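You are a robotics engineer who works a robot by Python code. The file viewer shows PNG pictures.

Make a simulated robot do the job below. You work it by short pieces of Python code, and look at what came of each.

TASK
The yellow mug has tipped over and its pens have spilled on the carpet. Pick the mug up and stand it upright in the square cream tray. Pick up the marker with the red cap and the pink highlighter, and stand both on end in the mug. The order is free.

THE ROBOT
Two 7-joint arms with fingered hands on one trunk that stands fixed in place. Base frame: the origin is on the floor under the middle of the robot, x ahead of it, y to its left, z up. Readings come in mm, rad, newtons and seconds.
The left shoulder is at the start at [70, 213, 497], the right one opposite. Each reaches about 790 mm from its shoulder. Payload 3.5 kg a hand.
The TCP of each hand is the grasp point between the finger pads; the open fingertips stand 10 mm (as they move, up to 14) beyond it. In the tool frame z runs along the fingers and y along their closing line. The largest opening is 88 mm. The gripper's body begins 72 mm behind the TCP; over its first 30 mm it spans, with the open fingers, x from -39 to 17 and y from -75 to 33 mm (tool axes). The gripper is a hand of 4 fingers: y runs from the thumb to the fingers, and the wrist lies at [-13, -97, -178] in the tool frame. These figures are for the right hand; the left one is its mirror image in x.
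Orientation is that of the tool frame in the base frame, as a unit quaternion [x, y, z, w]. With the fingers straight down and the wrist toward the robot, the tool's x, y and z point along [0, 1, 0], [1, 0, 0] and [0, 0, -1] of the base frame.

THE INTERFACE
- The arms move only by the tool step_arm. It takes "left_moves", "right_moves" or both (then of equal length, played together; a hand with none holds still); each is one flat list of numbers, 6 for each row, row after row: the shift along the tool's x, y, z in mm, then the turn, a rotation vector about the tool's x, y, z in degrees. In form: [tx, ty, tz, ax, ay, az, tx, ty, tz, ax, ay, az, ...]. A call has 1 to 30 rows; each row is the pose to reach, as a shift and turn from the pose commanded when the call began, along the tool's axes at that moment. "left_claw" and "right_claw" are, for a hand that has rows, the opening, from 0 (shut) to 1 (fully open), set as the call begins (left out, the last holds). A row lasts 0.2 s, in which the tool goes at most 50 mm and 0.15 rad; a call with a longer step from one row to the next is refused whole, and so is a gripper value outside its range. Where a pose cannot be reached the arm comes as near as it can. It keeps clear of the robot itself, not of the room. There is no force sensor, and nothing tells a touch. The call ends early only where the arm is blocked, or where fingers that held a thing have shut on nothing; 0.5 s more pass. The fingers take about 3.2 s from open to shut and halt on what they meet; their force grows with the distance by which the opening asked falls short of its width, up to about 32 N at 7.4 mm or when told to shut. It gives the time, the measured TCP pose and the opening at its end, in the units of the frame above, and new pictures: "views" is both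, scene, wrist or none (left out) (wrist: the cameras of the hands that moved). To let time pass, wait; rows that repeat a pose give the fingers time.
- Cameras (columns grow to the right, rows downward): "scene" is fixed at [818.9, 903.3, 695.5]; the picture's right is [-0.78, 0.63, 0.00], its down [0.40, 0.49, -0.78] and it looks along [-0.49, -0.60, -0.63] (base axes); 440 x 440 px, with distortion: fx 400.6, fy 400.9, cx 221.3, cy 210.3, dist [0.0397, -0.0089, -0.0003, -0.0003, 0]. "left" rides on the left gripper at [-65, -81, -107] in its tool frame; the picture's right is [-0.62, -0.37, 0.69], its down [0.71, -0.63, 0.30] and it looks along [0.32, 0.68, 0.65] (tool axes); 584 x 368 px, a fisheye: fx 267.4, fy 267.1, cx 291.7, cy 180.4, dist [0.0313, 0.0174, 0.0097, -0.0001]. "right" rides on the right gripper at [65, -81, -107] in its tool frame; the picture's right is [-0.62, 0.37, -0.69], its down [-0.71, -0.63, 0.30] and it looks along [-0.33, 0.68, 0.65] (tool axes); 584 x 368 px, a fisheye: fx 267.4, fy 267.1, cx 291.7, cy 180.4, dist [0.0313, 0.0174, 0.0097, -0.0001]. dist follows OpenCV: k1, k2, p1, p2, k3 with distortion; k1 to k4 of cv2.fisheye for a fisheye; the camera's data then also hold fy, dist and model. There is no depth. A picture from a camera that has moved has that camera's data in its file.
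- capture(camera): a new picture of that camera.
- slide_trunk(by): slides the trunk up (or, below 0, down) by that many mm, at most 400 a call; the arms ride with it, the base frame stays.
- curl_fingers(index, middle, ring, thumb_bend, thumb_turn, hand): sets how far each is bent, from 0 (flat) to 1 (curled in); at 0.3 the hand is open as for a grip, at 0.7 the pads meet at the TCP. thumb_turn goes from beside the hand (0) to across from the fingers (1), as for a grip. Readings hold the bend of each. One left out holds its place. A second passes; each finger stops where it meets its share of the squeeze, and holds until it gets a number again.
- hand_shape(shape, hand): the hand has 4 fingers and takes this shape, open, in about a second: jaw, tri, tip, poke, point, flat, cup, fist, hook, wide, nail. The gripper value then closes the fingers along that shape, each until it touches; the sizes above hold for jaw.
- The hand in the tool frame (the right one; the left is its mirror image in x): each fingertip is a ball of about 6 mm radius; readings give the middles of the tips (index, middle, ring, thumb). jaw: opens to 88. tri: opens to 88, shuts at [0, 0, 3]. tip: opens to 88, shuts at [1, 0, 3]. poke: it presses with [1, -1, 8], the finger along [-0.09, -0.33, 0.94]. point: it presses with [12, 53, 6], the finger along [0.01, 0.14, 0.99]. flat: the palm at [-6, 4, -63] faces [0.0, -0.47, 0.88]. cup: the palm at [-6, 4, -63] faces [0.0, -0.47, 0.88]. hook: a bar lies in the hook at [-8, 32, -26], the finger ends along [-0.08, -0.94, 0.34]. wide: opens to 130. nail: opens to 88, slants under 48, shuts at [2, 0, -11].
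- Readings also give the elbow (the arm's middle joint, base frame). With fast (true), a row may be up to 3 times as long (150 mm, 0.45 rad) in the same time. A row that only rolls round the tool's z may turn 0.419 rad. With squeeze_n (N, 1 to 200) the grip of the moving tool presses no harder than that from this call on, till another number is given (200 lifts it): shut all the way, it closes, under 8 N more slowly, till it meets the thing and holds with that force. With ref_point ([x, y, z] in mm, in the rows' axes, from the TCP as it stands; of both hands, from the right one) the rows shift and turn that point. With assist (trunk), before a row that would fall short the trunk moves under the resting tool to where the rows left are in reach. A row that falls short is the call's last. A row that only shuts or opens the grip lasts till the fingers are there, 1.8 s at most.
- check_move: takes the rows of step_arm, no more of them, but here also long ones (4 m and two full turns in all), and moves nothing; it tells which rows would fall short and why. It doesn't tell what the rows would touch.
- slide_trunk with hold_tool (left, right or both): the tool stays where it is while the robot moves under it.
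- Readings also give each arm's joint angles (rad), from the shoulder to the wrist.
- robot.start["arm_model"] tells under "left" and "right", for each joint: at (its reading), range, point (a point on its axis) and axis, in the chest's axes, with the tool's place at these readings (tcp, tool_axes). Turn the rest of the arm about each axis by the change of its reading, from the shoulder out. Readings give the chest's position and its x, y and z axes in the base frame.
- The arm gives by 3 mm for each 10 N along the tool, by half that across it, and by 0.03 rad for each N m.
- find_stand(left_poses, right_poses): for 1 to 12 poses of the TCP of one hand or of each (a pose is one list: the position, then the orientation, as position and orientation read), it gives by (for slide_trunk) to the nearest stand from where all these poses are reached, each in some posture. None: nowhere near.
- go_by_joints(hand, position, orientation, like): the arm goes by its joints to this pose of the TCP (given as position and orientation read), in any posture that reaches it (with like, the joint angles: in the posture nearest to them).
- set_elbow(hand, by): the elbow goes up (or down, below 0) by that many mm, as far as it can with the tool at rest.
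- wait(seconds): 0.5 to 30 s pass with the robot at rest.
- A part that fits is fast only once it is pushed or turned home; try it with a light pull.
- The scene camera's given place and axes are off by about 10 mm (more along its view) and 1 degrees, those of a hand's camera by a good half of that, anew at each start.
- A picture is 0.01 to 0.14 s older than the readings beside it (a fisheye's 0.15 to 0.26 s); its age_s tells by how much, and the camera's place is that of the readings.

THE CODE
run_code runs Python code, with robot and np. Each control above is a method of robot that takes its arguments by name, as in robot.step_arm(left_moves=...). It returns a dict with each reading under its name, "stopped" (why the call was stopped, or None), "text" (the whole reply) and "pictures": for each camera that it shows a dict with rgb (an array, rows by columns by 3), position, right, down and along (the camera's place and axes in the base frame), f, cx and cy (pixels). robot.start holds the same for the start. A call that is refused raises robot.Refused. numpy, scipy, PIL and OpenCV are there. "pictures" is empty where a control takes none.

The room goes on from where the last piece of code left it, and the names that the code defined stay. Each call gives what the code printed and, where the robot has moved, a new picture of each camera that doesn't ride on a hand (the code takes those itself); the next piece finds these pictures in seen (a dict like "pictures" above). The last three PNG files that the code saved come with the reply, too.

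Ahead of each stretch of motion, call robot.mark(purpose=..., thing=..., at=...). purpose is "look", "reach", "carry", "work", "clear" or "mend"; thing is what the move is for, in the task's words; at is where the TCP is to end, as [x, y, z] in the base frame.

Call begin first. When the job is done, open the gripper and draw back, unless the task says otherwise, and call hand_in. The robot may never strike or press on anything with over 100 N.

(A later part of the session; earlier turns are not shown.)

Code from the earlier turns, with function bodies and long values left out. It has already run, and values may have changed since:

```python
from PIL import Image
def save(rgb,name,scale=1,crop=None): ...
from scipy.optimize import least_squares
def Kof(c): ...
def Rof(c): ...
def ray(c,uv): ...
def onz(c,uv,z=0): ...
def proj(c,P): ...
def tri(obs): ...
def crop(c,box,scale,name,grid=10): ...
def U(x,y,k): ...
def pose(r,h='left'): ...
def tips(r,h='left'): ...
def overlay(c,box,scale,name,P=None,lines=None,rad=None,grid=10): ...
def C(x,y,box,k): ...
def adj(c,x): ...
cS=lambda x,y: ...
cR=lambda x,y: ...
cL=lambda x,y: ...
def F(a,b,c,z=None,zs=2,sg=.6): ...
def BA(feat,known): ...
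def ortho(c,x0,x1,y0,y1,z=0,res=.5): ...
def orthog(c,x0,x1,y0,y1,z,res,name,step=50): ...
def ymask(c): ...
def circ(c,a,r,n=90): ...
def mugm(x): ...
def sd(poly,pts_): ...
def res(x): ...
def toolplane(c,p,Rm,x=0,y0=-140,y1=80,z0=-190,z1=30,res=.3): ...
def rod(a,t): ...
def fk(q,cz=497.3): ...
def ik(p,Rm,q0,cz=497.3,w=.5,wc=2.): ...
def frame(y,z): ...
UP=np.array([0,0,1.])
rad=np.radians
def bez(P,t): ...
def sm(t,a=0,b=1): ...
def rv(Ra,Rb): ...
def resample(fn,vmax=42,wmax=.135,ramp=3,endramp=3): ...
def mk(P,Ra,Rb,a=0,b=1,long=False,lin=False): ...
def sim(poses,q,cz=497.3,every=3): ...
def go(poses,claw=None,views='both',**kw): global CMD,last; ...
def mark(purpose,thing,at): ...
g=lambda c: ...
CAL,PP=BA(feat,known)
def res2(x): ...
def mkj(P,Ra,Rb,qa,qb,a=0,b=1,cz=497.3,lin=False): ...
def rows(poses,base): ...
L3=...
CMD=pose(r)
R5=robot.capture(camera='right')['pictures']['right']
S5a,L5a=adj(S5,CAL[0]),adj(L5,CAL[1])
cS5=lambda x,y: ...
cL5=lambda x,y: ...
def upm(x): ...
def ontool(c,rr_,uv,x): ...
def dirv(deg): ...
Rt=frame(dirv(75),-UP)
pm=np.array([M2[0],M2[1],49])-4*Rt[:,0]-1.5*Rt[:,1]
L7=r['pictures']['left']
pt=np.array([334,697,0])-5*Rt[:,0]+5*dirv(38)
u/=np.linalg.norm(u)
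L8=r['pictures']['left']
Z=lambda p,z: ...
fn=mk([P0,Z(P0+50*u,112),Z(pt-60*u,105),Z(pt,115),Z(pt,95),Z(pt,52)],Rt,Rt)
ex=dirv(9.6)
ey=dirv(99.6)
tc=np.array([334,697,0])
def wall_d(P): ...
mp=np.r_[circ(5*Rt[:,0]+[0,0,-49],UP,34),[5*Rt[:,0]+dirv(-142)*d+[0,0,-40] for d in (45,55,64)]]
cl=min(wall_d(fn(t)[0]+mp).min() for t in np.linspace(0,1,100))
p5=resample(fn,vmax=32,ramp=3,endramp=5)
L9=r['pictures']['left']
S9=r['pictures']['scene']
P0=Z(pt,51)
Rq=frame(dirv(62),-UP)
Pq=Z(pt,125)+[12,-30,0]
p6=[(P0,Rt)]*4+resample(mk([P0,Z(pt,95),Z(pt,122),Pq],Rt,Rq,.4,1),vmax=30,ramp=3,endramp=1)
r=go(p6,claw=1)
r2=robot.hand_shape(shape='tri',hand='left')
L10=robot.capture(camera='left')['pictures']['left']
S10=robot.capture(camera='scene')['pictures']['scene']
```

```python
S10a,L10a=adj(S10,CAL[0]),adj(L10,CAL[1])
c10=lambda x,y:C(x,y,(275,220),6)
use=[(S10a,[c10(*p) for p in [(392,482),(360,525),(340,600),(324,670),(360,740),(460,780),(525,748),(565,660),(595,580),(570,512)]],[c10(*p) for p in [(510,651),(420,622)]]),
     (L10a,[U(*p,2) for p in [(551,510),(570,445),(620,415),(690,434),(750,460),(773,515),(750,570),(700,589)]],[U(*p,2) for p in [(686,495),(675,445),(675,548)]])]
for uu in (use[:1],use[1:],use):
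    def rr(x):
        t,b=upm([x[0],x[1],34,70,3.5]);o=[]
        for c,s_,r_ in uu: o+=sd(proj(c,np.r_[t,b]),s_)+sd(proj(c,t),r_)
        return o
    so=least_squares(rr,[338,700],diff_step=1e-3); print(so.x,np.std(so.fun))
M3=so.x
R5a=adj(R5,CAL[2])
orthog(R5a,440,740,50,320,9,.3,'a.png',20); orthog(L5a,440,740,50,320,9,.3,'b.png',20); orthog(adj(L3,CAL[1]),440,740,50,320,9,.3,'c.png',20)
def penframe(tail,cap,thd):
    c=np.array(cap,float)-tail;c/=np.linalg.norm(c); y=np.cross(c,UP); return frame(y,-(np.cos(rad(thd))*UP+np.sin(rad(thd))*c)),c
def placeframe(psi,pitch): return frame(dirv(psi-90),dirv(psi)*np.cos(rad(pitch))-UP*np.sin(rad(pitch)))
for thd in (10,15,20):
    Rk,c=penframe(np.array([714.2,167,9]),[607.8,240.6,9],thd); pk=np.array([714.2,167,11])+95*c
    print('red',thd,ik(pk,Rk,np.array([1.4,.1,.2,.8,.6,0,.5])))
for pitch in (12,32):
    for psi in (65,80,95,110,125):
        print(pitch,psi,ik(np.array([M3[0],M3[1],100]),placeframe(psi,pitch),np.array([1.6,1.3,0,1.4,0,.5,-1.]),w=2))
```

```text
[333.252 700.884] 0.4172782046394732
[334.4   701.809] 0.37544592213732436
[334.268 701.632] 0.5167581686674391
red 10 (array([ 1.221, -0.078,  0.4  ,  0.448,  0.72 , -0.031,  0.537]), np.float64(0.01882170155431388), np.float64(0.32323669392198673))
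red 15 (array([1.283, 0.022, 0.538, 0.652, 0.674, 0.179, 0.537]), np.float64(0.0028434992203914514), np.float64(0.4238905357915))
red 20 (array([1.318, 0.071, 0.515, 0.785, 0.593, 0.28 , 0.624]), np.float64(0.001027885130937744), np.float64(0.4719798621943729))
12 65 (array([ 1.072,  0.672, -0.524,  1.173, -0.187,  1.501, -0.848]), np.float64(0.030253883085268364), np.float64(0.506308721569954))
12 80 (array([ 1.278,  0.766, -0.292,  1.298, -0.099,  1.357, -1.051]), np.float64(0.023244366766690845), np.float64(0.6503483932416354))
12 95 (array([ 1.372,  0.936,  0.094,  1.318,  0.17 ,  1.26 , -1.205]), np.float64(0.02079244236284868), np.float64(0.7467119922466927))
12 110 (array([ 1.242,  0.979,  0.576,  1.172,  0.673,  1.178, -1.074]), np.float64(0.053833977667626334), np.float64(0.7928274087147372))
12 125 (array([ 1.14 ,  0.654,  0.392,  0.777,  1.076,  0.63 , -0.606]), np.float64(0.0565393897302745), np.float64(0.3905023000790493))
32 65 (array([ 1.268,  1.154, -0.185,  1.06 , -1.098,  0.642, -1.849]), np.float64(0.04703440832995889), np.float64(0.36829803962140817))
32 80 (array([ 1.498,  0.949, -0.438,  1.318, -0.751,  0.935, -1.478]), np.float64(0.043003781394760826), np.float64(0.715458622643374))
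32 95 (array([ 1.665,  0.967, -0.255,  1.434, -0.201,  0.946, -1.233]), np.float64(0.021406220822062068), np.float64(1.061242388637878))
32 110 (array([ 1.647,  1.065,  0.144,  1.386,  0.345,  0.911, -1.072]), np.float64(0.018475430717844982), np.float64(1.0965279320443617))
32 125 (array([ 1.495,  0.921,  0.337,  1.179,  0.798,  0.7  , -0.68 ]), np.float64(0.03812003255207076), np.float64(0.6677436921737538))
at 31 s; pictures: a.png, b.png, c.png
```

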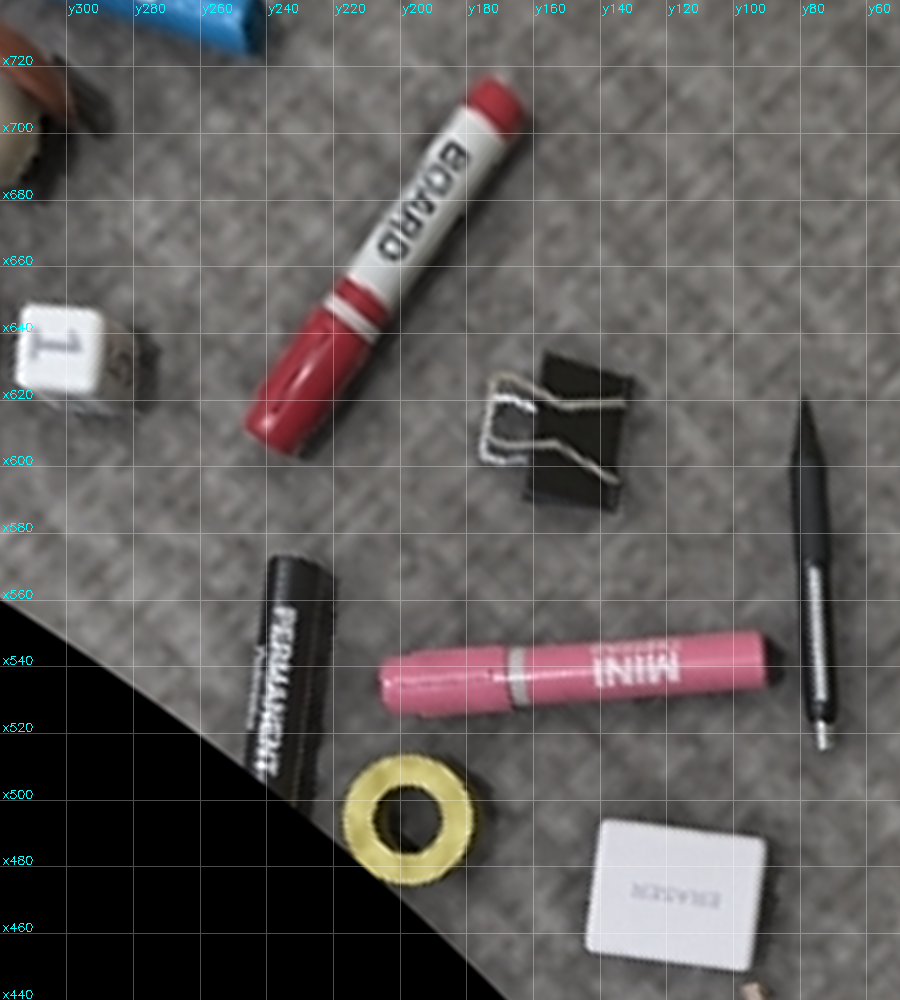

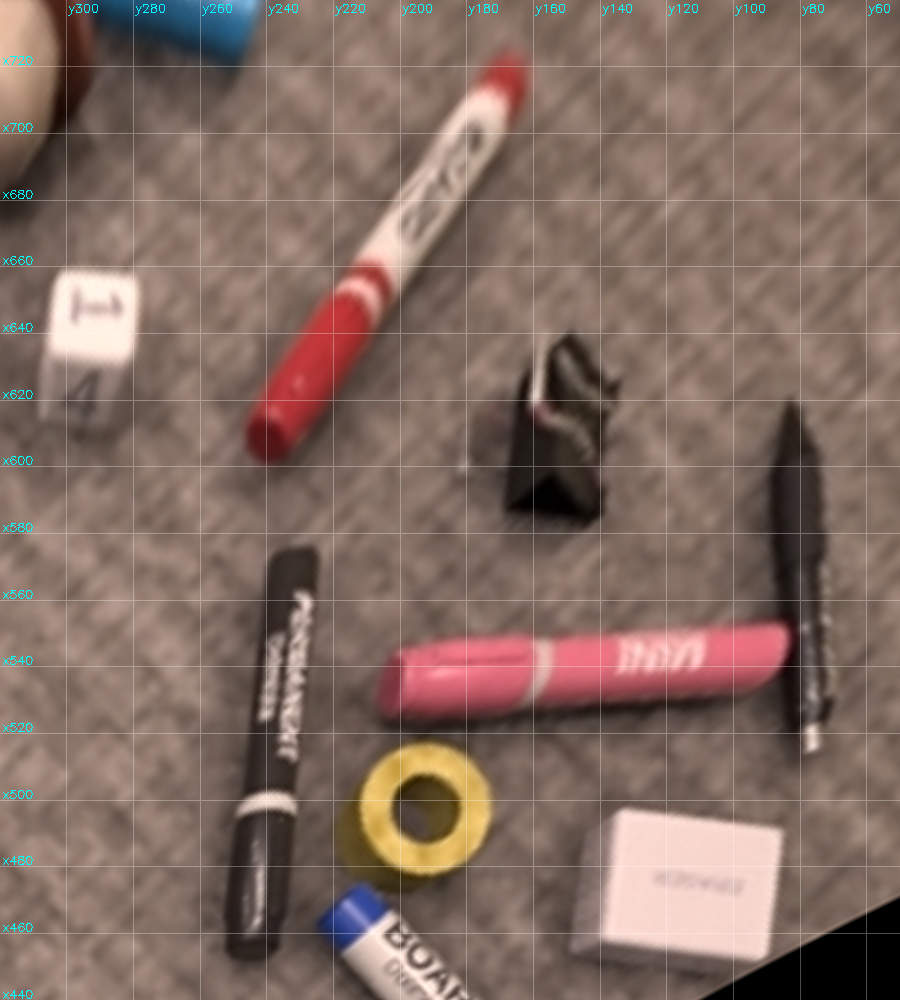

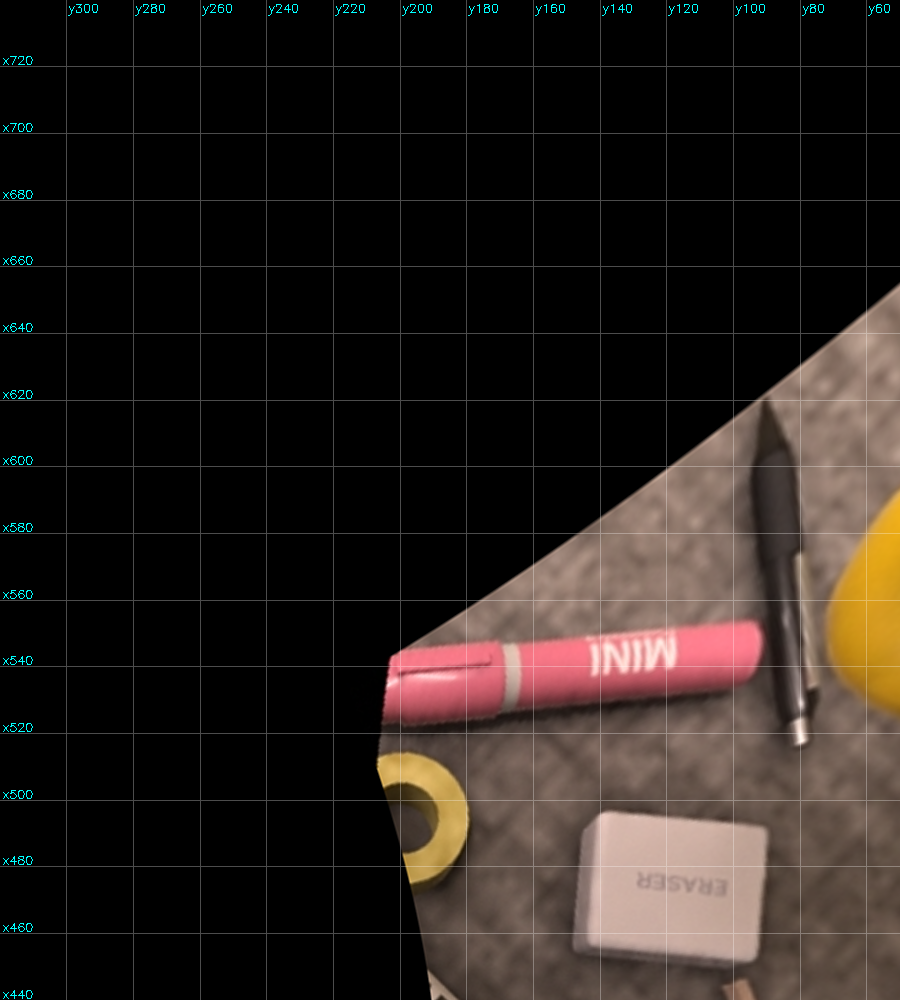

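```python
tail=np.array([542.3,88,9.]);Rk,ck_=penframe(tail,[534,204,9],9); pk=Z(tail+82*ck_,11)+1.5*Rk[:,1]
pre=pk+[0,0,36]
P0=CMD[0]
p7=resample(mk([P0,P0+[60,-120,15],pre+[-20,110,70],pre+[0,5,45],pre],CMD[1],Rk,0,.85),vmax=46,wmax=.14,ramp=2,endramp=4); print(len(p7))
ck=robot.check_move(left_moves=rows(p7+[(pk,Rk)],CMD))['text'];print(ck)
if 'every row is in reach' in ck:
    mark('reach','pink highlighter',pk)
    r=go(p7,claw=34/88,squeeze_n=9)
    L11=r['pictures']['left'];S11=r['pictures']['scene'];R11=robot.capture(camera='right')['pictures']['right']
    def penlines(tail,c,Ln=116,r0=8.3,r1=9.5,s=78): return [circ(tail,c,r0),circ(tail+c*s,c,r1),circ(tail+c*Ln,c,r1-1.5),np.array([tail+c*k for k in np.linspace(0,Ln,12)])]
    overlay(adj(L11,CAL[1]),(200,100,500,368),4,'a.png',tips(r),penlines(tail,ck_),rad=6,grid=20)
    overlay(adj(S11,CAL[0]),(80,160,180,260),9,'b.png',tips(r),penlines(tail,ck_),rad=6)
    overlay(adj(R11,CAL[2]),(0,150,120,270),8,'c.png',tips(r),penlines(tail,ck_),rad=6)
```

```text
15
every row is in reach
left fingertips at the last pose, as now bent (base frame): [[589.0, 166.0, 11.0], [588.0, 179.0, 7.0], [530.0, 196.0, 50.0], [489.0, 165.0, 11.0]]
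t 34.0 stopped None pos [539.3 168.9  47.8] err [ 1.356 -0.998  0.8  ] roterr [-0.09  -0.158  0.149] w 33.3
 q [1.677, 0.232, 0.288, 1.566, 0.054, 0.513, -0.164] elbow [360.4, 270.2, 501.9] chest [1.6, 0.4, 497.5] tips [[-8.2, 23.5, 3.1], [7.8, 22.6, 3.6], [21.3, -5.2, -46.6], [0.4, -22.2, 2.8]] bend [0.54, 0.54, 0.95, 0.55, 1.0]
at 34 s; pictures: scene, a.png, b.png, c.png
```

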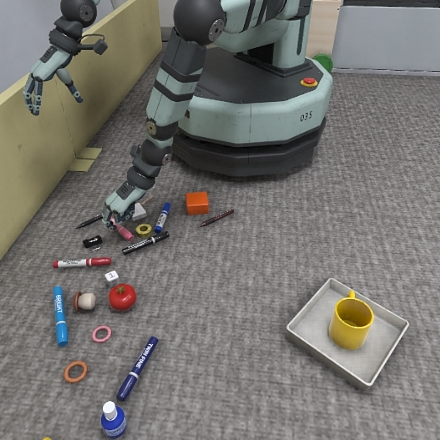

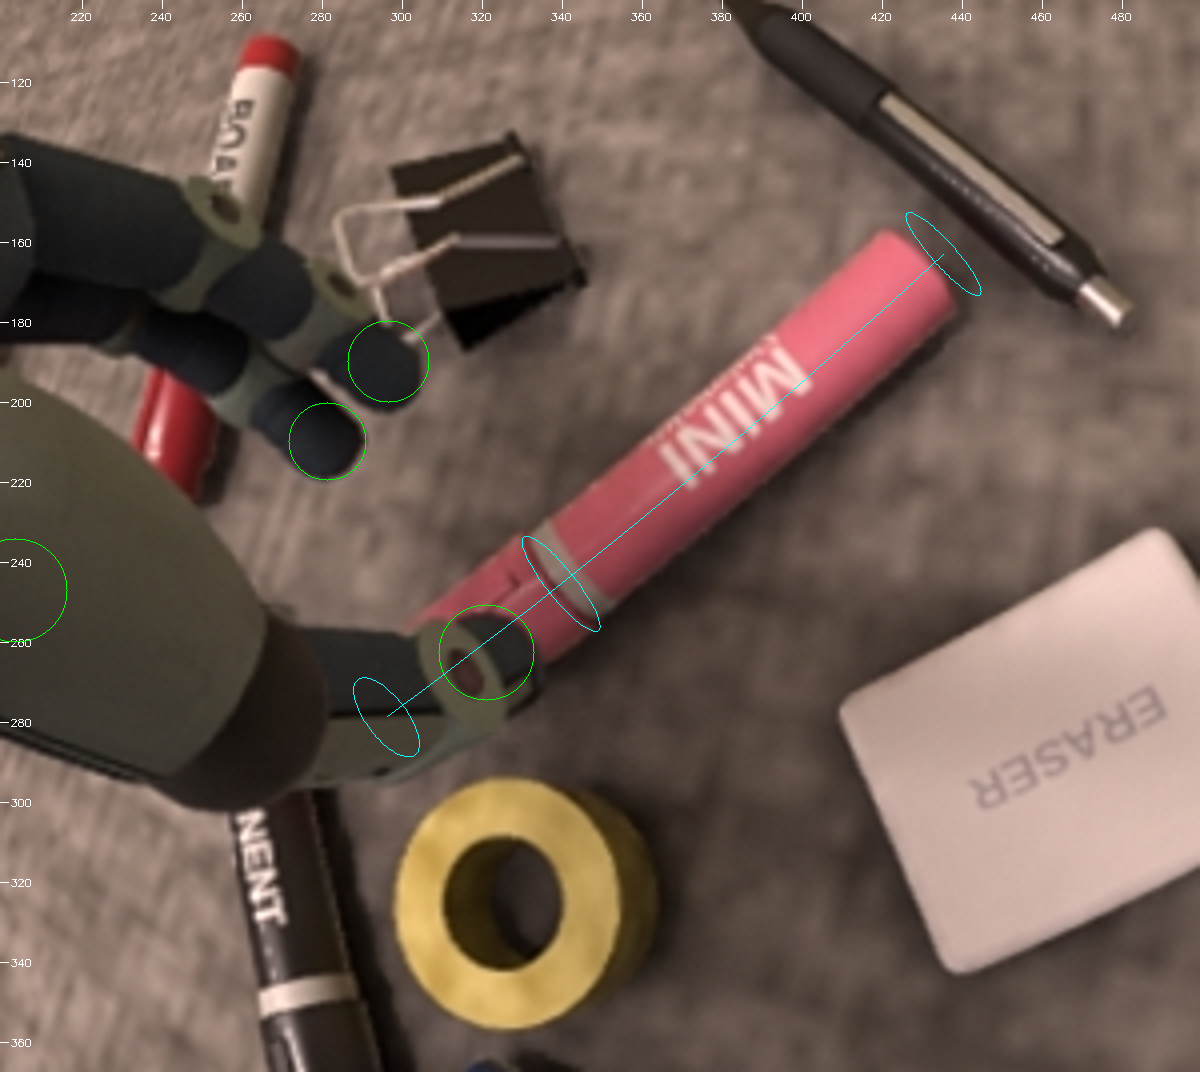

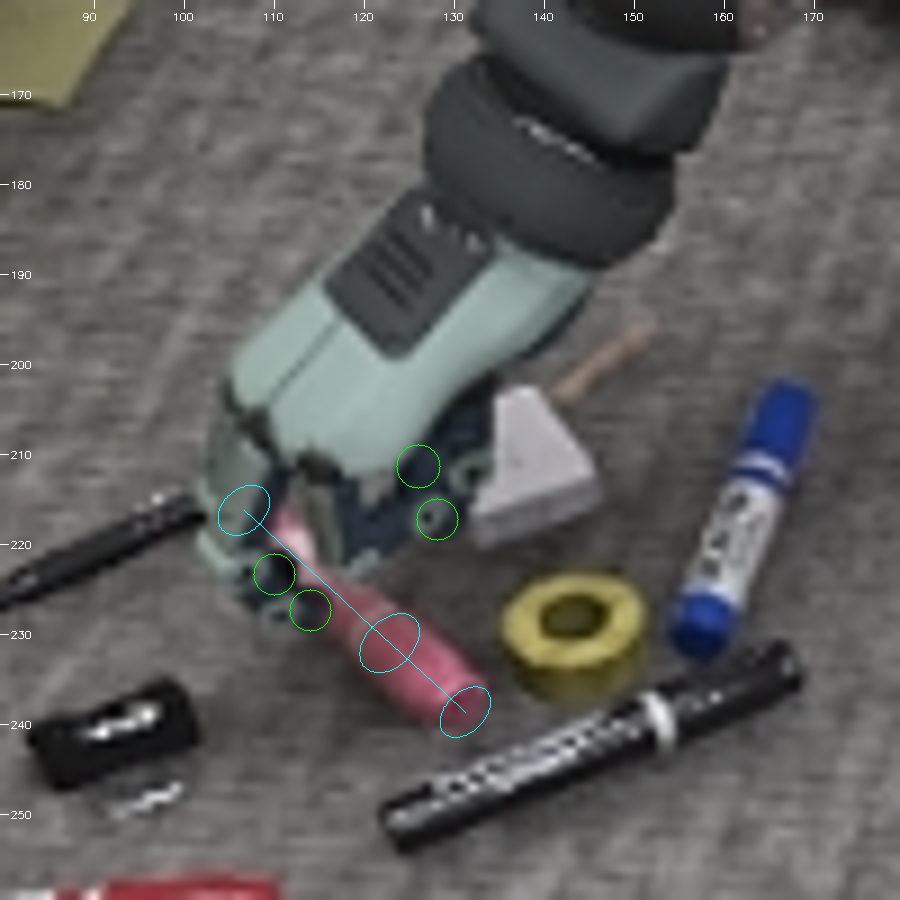

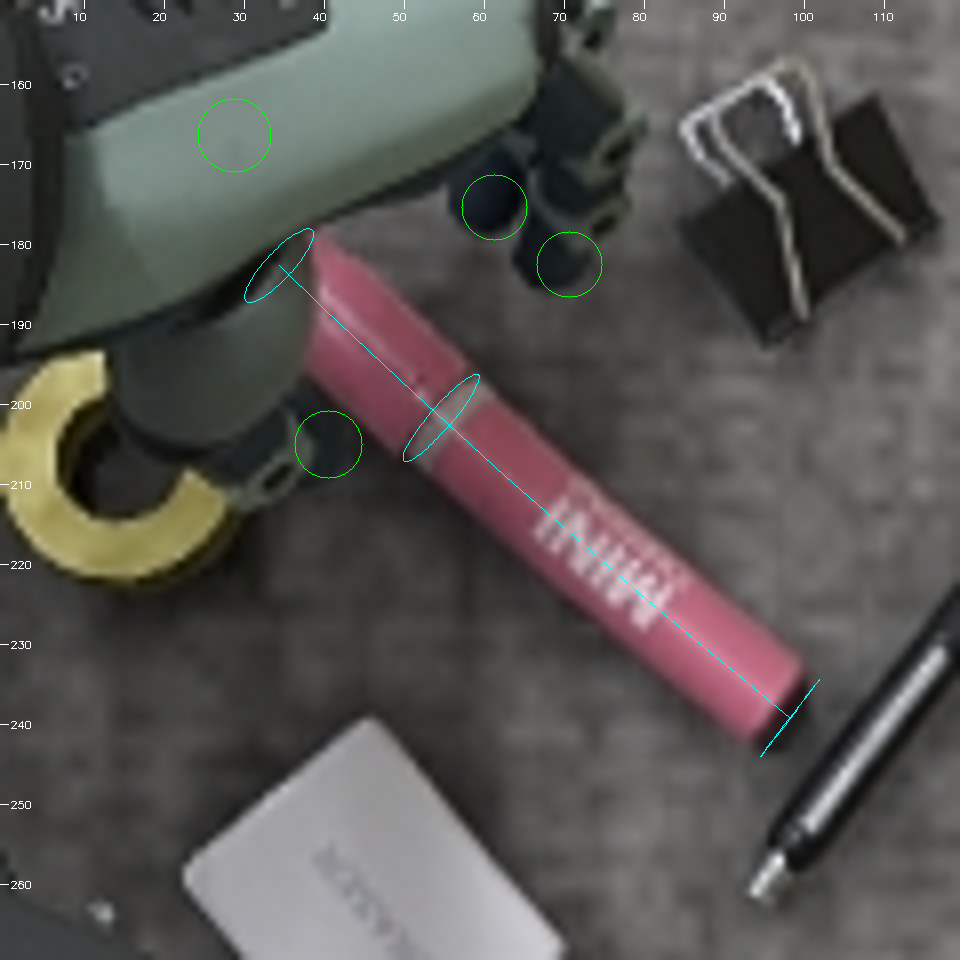

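```python
tail=np.array([542.3,91,9.]); pk=Z(tail+81.5*ck_,10.5)+.5*Rk[:,1]
mark('reach','pink highlighter',pk)
r=go(resample(mk([CMD[0],pk],Rk,Rk),vmax=18,ramp=1,endramp=3),views=None)
r=go([CMD],claw=0,squeeze_n=6)
L12=r['pictures']['left'];S12=r['pictures']['scene']
overlay(adj(L12,CAL[1]),(200,70,500,330),4,'a.png',tips(r),penlines(tail,ck_,113,s=75),rad=6,grid=20)
overlay(adj(S12,CAL[0]),(80,160,180,260),9,'b.png',tips(r),penlines(tail,ck_,113,s=75),rad=6);
```

```text
t 35.1 stopped None pos [537.  171.5  11.9] err [ 0.018 -0.828  1.4  ] roterr [-0.09  -0.158  0.149] w 33.6
 q [1.557, 0.213, 0.276, 1.443, 0.009, 0.51, -0.176] elbow [360.3, 265.2, 465.4] chest [1.5, 0.4, 497.5] tips [[-8.2, 23.5, 3.1], [7.8, 22.6, 3.6], [21.3, -5.2, -46.6], [0.4, -22.2, 2.8]] bend [0.54, 0.55, 0.95, 0.55, 1.0]
t 36.8 stopped None pos [536.9 171.5  11.8] err [-0.082 -0.828  1.3  ] roterr [-0.09  -0.158  0.149] w 14.6
 q [1.557, 0.213, 0.276, 1.445, 0.009, 0.51, -0.176] elbow [360.3, 265.2, 465.4] chest [1.5, 0.4, 497.5] tips [[-8.4, 13.0, 2.2], [7.6, 12.6, 2.6], [20.9, -6.2, -50.2], [-0.3, -14.5, 3.1]] bend [0.64, 0.64, 0.98, 0.63, 1.0]
at 37 s; pictures: scene, a.png, b.png
```

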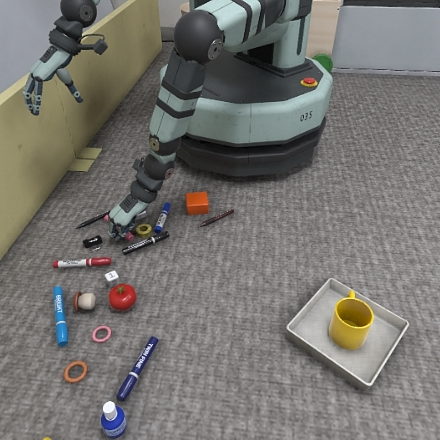

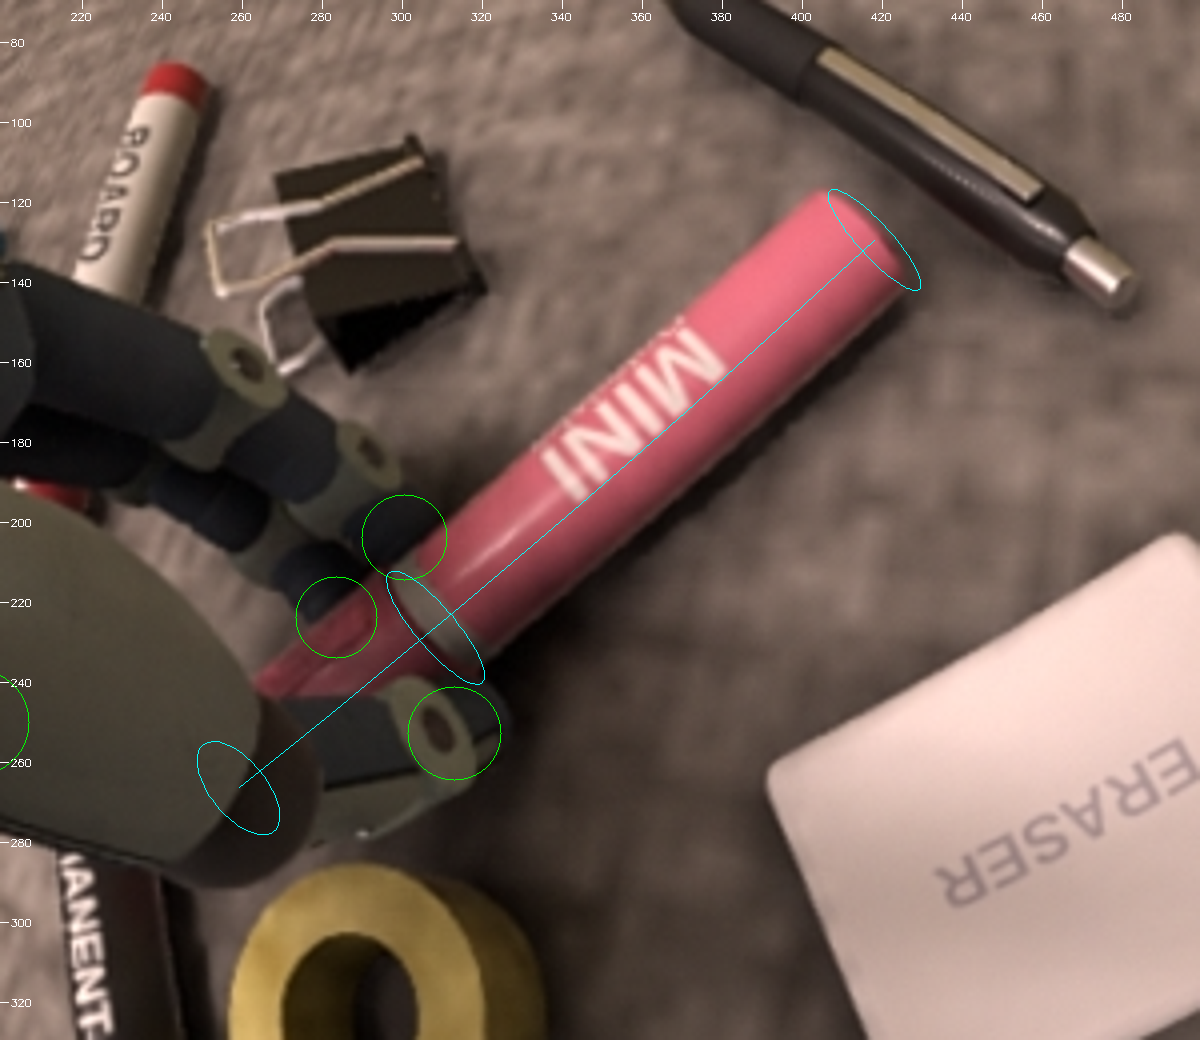

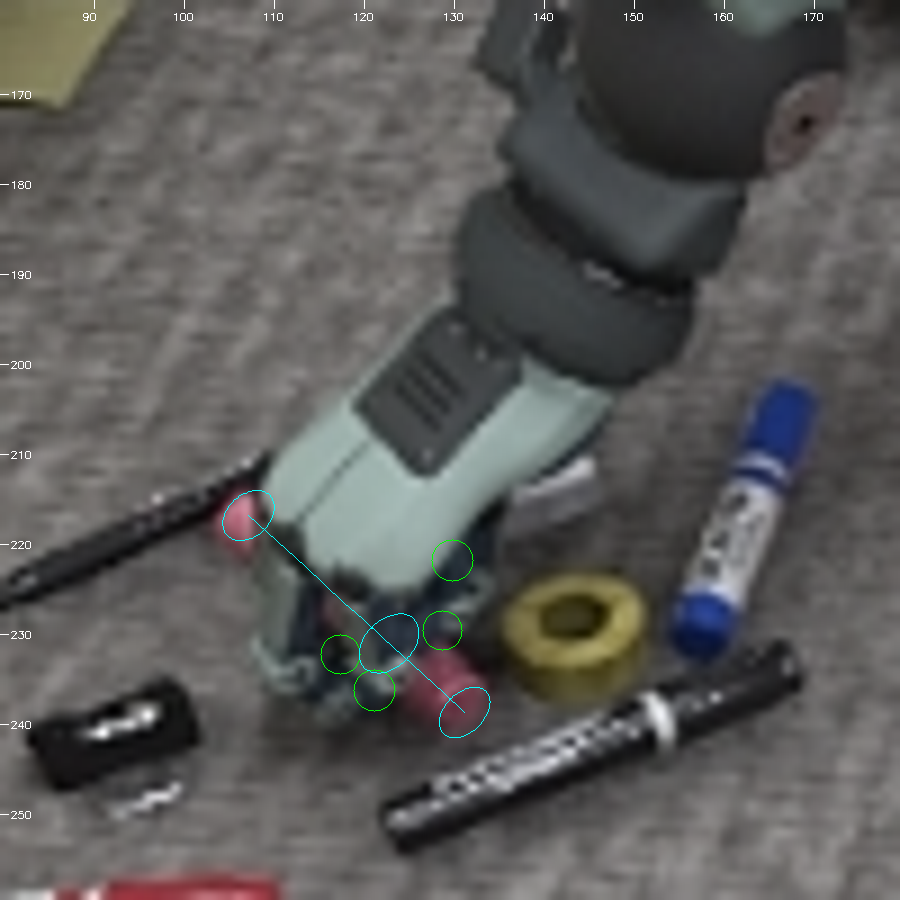

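```python
mark('carry','pink highlighter',[M3[0],M3[1],95])
r=go(resample(mk([pk,pk+[0,0,30],pk+[0,12,52]],Rk,Rk),vmax=18,ramp=3,endramp=1))
L13=r['pictures']['left'];S13=r['pictures']['scene']
Image.fromarray(np.hstack([crop(L12,(230,90,450,300),4,None,20),crop(L13,(230,90,450,300),4,None,20)])).save('a.png')
```

```text
t 38.1 stopped None pos [538.2 183.4  64.2] err [ 1.218 -0.928  1.7  ] roterr [-0.09  -0.158  0.149] w 14.6
 q [1.73, 0.283, 0.276, 1.62, 0.037, 0.506, -0.202] elbow [356.4, 288.4, 515.2] chest [1.5, 0.4, 498.0] tips [[-8.4, 13.0, 2.2], [7.6, 12.6, 2.6], [21.0, -3.9, -54.8], [-0.3, -14.5, 3.1]] bend [0.64, 0.64, 1.0, 0.63, 1.0]
at 38 s; pictures: scene, a.png
```

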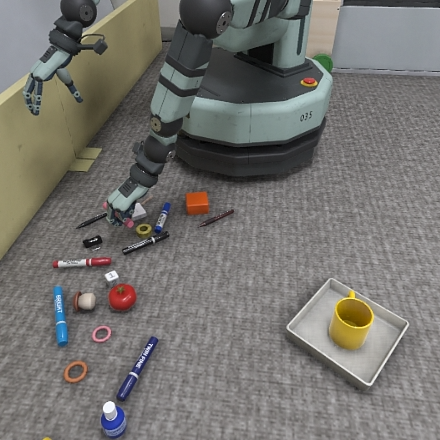

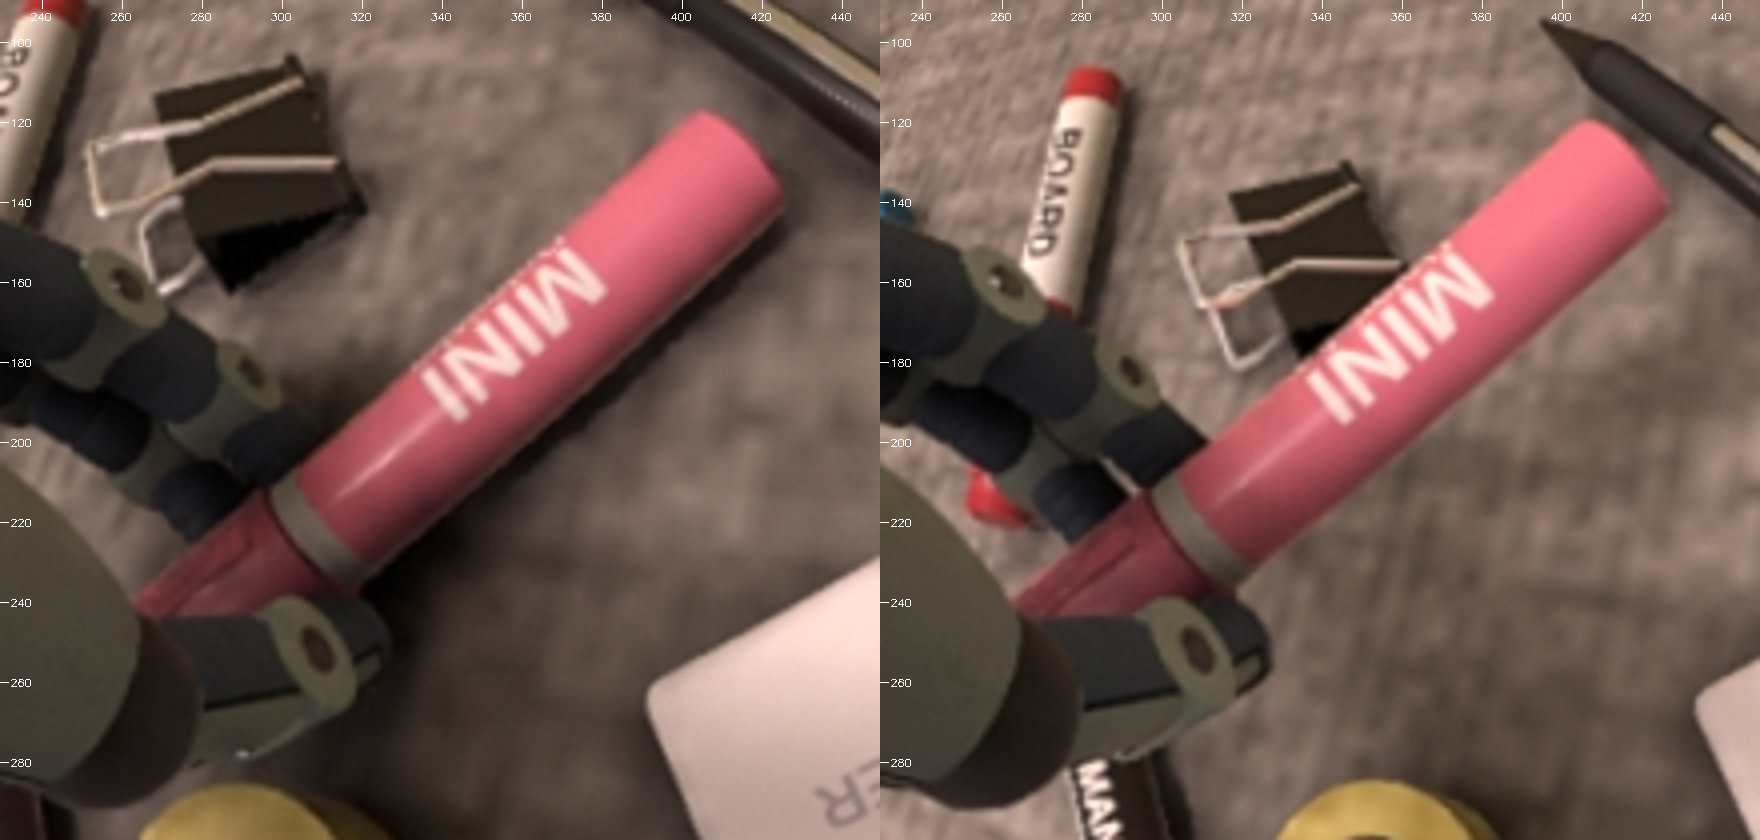

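```python
MC=np.array([M3[0],M3[1],0]); RIM=73.5
tt=np.array([-80,.5,16.5]); w=dirv(100); Rz=placeframe(100,32)
p_pre=Z(MC-5*w,92)-Rz@tt; p_in=Z(MC-16*w,14)-Rz@tt; print(p_pre,p_in)
P0=CMD[0]
fn=mk([P0,P0+[-5,50,80],[450,480,190],p_pre+[20,-60,40],p_pre],Rk,Rz,.08,.9)
for t_ in np.linspace(0,1,11):
    p,Rm=fn(t_); tl_=p+Rm@tt; print(p.round(),tl_.round(),round(np.linalg.norm((tl_-MC)[:2])),(p+Rm@[-69,-89,-115]).round())
p8=resample(fn,vmax=44,wmax=.13,ramp=2,endramp=4);print(len(p8))
ck=robot.check_move(left_moves=rows(p8+[(p_in,Rz)],CMD))['text'];print(ck)
if 'every row is in reach' in ck:
    mark('carry','pink highlighter',p_in)
    r=go(p8)
    L14=r['pictures']['left'];S14=r['pictures']['scene']
    p,Rm=pose(r); t,b=upm([M3[0],M3[1],34,70,3.5]); ct=np.array([np.cos(rad(10)),-.01,-np.sin(rad(10))])
    ln=penlines(p+Rm@tt,Rm@ct,113,s=75)+[t,b]
    overlay(adj(L14,CAL[1]),(230,0,584,290),4,'a.png',tips(r),ln,rad=6,grid=20)
    overlay(adj(S14,CAL[0]),(310,230,430,370),8,'b.png',tips(r),ln,rad=6)
```

```text
[329.712 724.591 168.588] [331.622 713.758  90.588]
[537. 184.  62.] [543. 103.  59.] 634 [452. 128. 187.]
[531. 215.  93.] [537. 134.  89.] 603 [445. 158. 217.]
[516. 263. 119.] [523. 183. 109.] 552 [433. 198. 240.]
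[496. 324. 141.] [503. 245. 121.] 487 [415. 242. 253.]
[471. 391. 159.] [479. 318. 124.] 410 [394. 289. 256.]
[443. 462. 173.] [451. 397. 124.] 326 [370. 339. 248.]
[415. 530. 183.] [422. 477. 121.] 241 [345. 394. 233.]
[387. 594. 188.] [393. 553. 117.] 160 [320. 450. 214.]
[362. 649. 187.] [368. 618. 112.] 90 [297. 502. 196.]
[342. 693. 181.] [348. 666. 105.] 38 [278. 546. 184.]
[330. 725. 169.] [335. 697.  92.] 5 [265. 577. 171.]
16
every row is in reach
left fingertips at the last pose, as now bent (base frame): [[344.0, 713.0, 82.0], [343.0, 721.0, 95.0], [333.0, 677.0, 138.0], [317.0, 713.0, 89.0]]
t 42.1 stopped None pos [329.5 725.1 168.4] err [-0.212  0.509 -0.188] roterr [-0.172 -0.037 -0.084] w 14.6
 q [1.801, 0.667, -0.654, 1.578, -0.028, 0.878, -0.679] elbow [288.3, 407.7, 523.5] chest [2.4, 0.8, 495.7] tips [[-7.3, 11.0, 2.7], [7.6, 12.6, 2.6], [21.0, -3.9, -54.8], [-0.3, -14.5, 3.1]] bend [0.64, 0.64, 1.0, 0.63, 1.0]
at 42 s; pictures: scene, a.png, b.png
```

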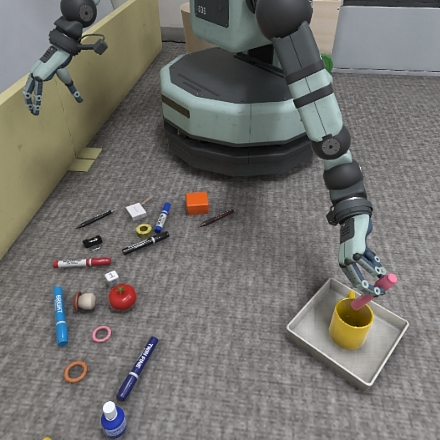

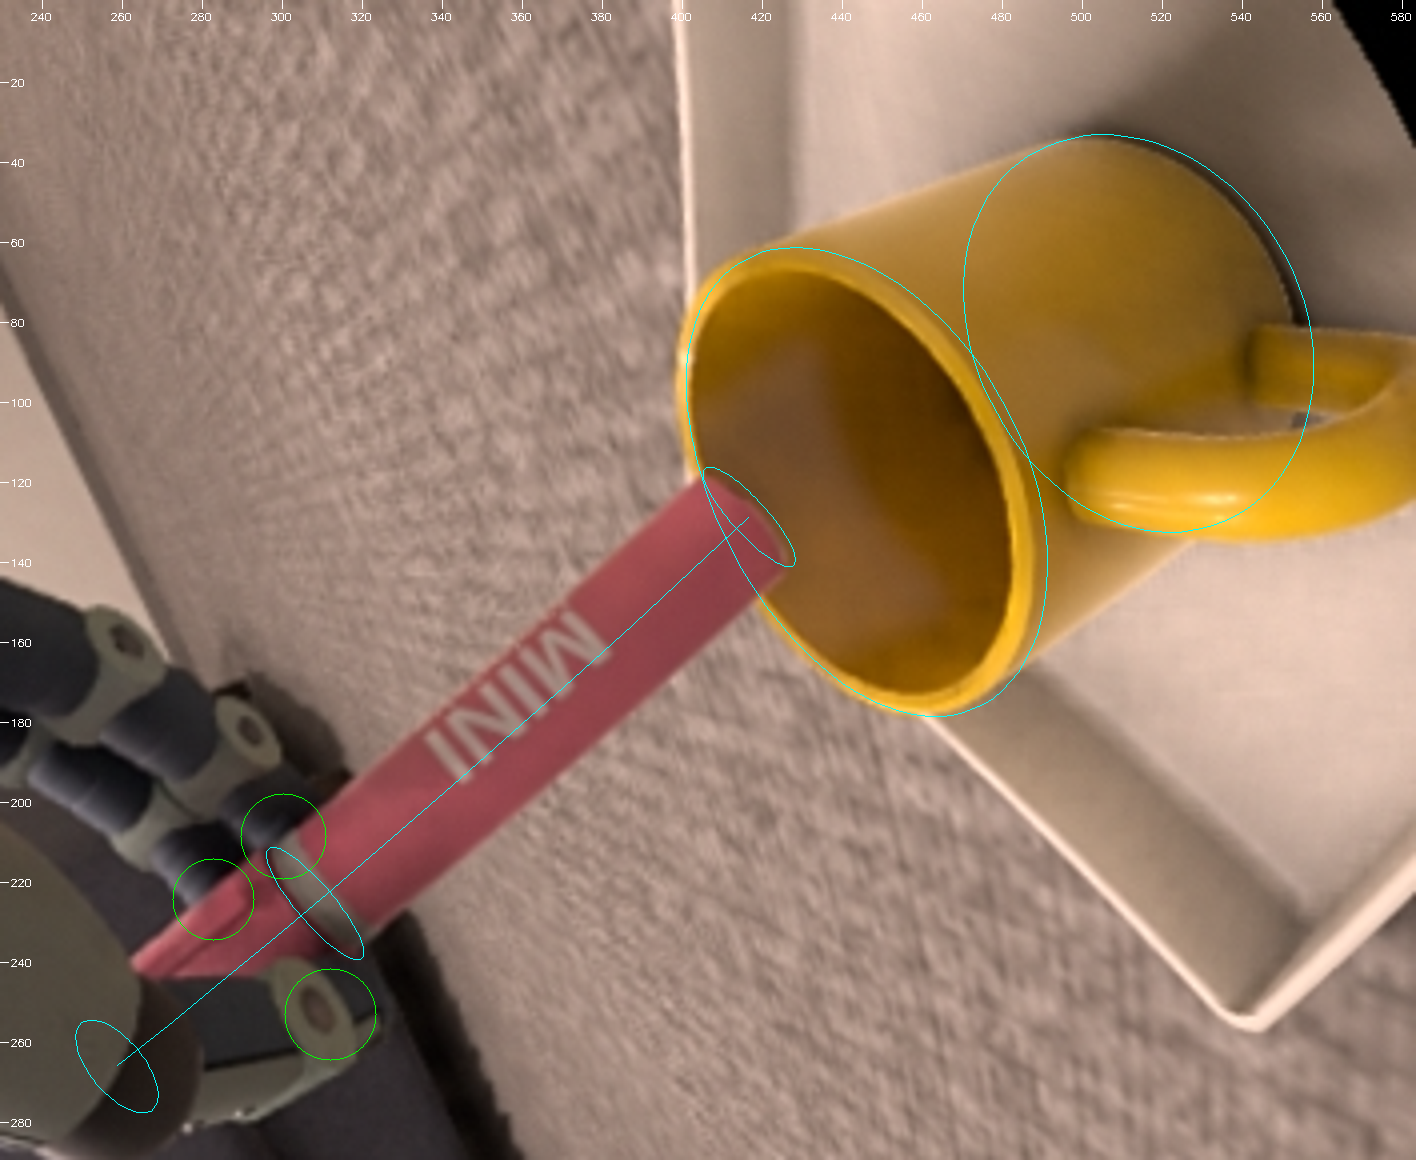

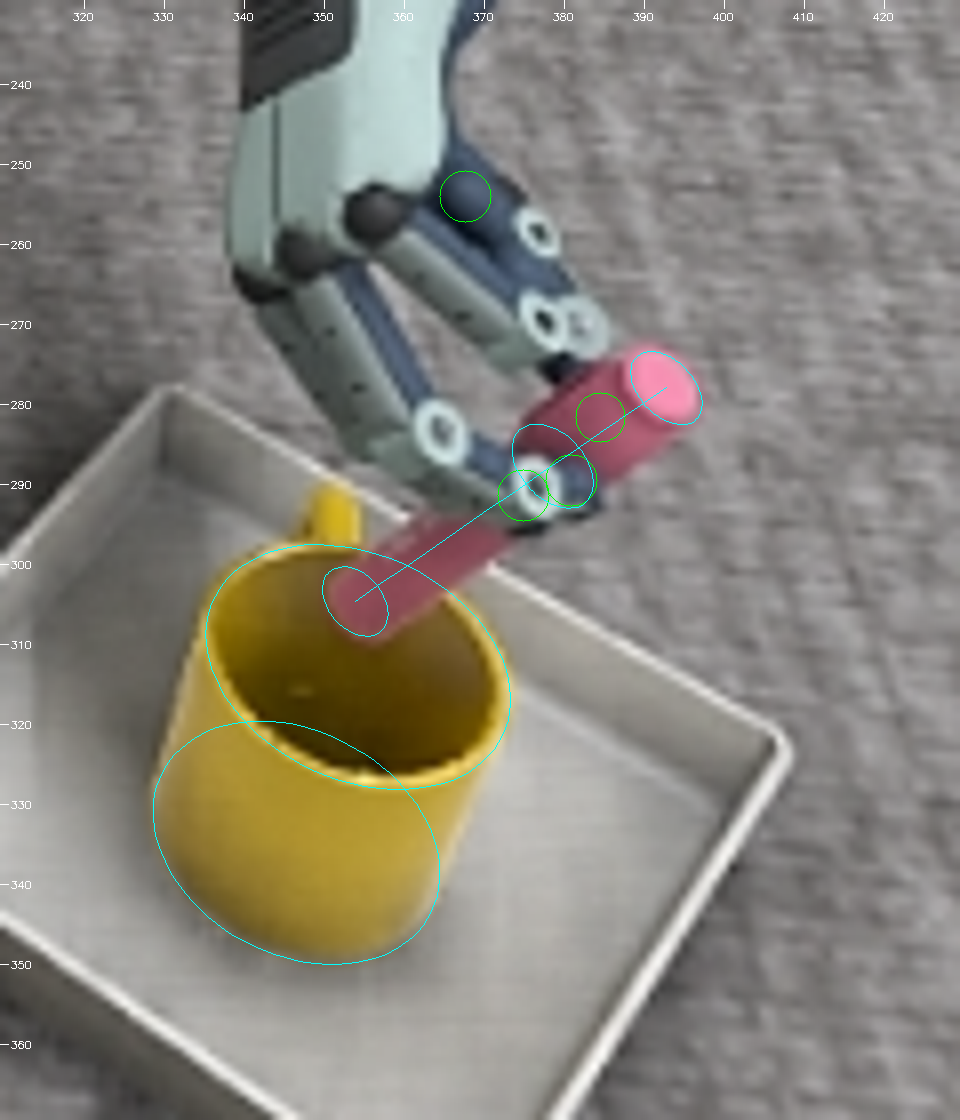

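```python
p_in=Z(MC-16*w-5*Rz[:,1],15)-Rz@tt
mark('carry','pink highlighter',p_in)
r=go(resample(mk([CMD[0],p_in],Rz,Rz),vmax=22,ramp=2,endramp=4))
L15=r['pictures']['left'];S15=r['pictures']['scene']
p,Rm=pose(r); ln=penlines(p+Rm@tt,Rm@ct,113,s=75)+[t,b]
overlay(adj(L15,CAL[1]),(200,40,554,330),4,'a.png',tips(r),ln,rad=6,grid=20)
overlay(adj(S15,CAL[0]),(310,240,430,380),8,'b.png',tips(r),ln,rad=6);
```

```text
t 43.6 stopped None pos [326.6 712.2  92.4] err [-0.098 -0.69   0.812] roterr [-0.095 -0.102 -0.127] w 14.6
 q [1.545, 0.766, -0.339, 1.396, 0.113, 0.916, -0.684] elbow [274.6, 423.1, 463.1] chest [2.5, 0.9, 496.0] tips [[-7.3, 11.0, 2.7], [7.6, 12.6, 2.6], [21.0, -3.9, -54.8], [-0.3, -14.5, 3.1]] bend [0.64, 0.64, 1.0, 0.63, 1.0]
at 44 s; pictures: scene, a.png, b.png
```

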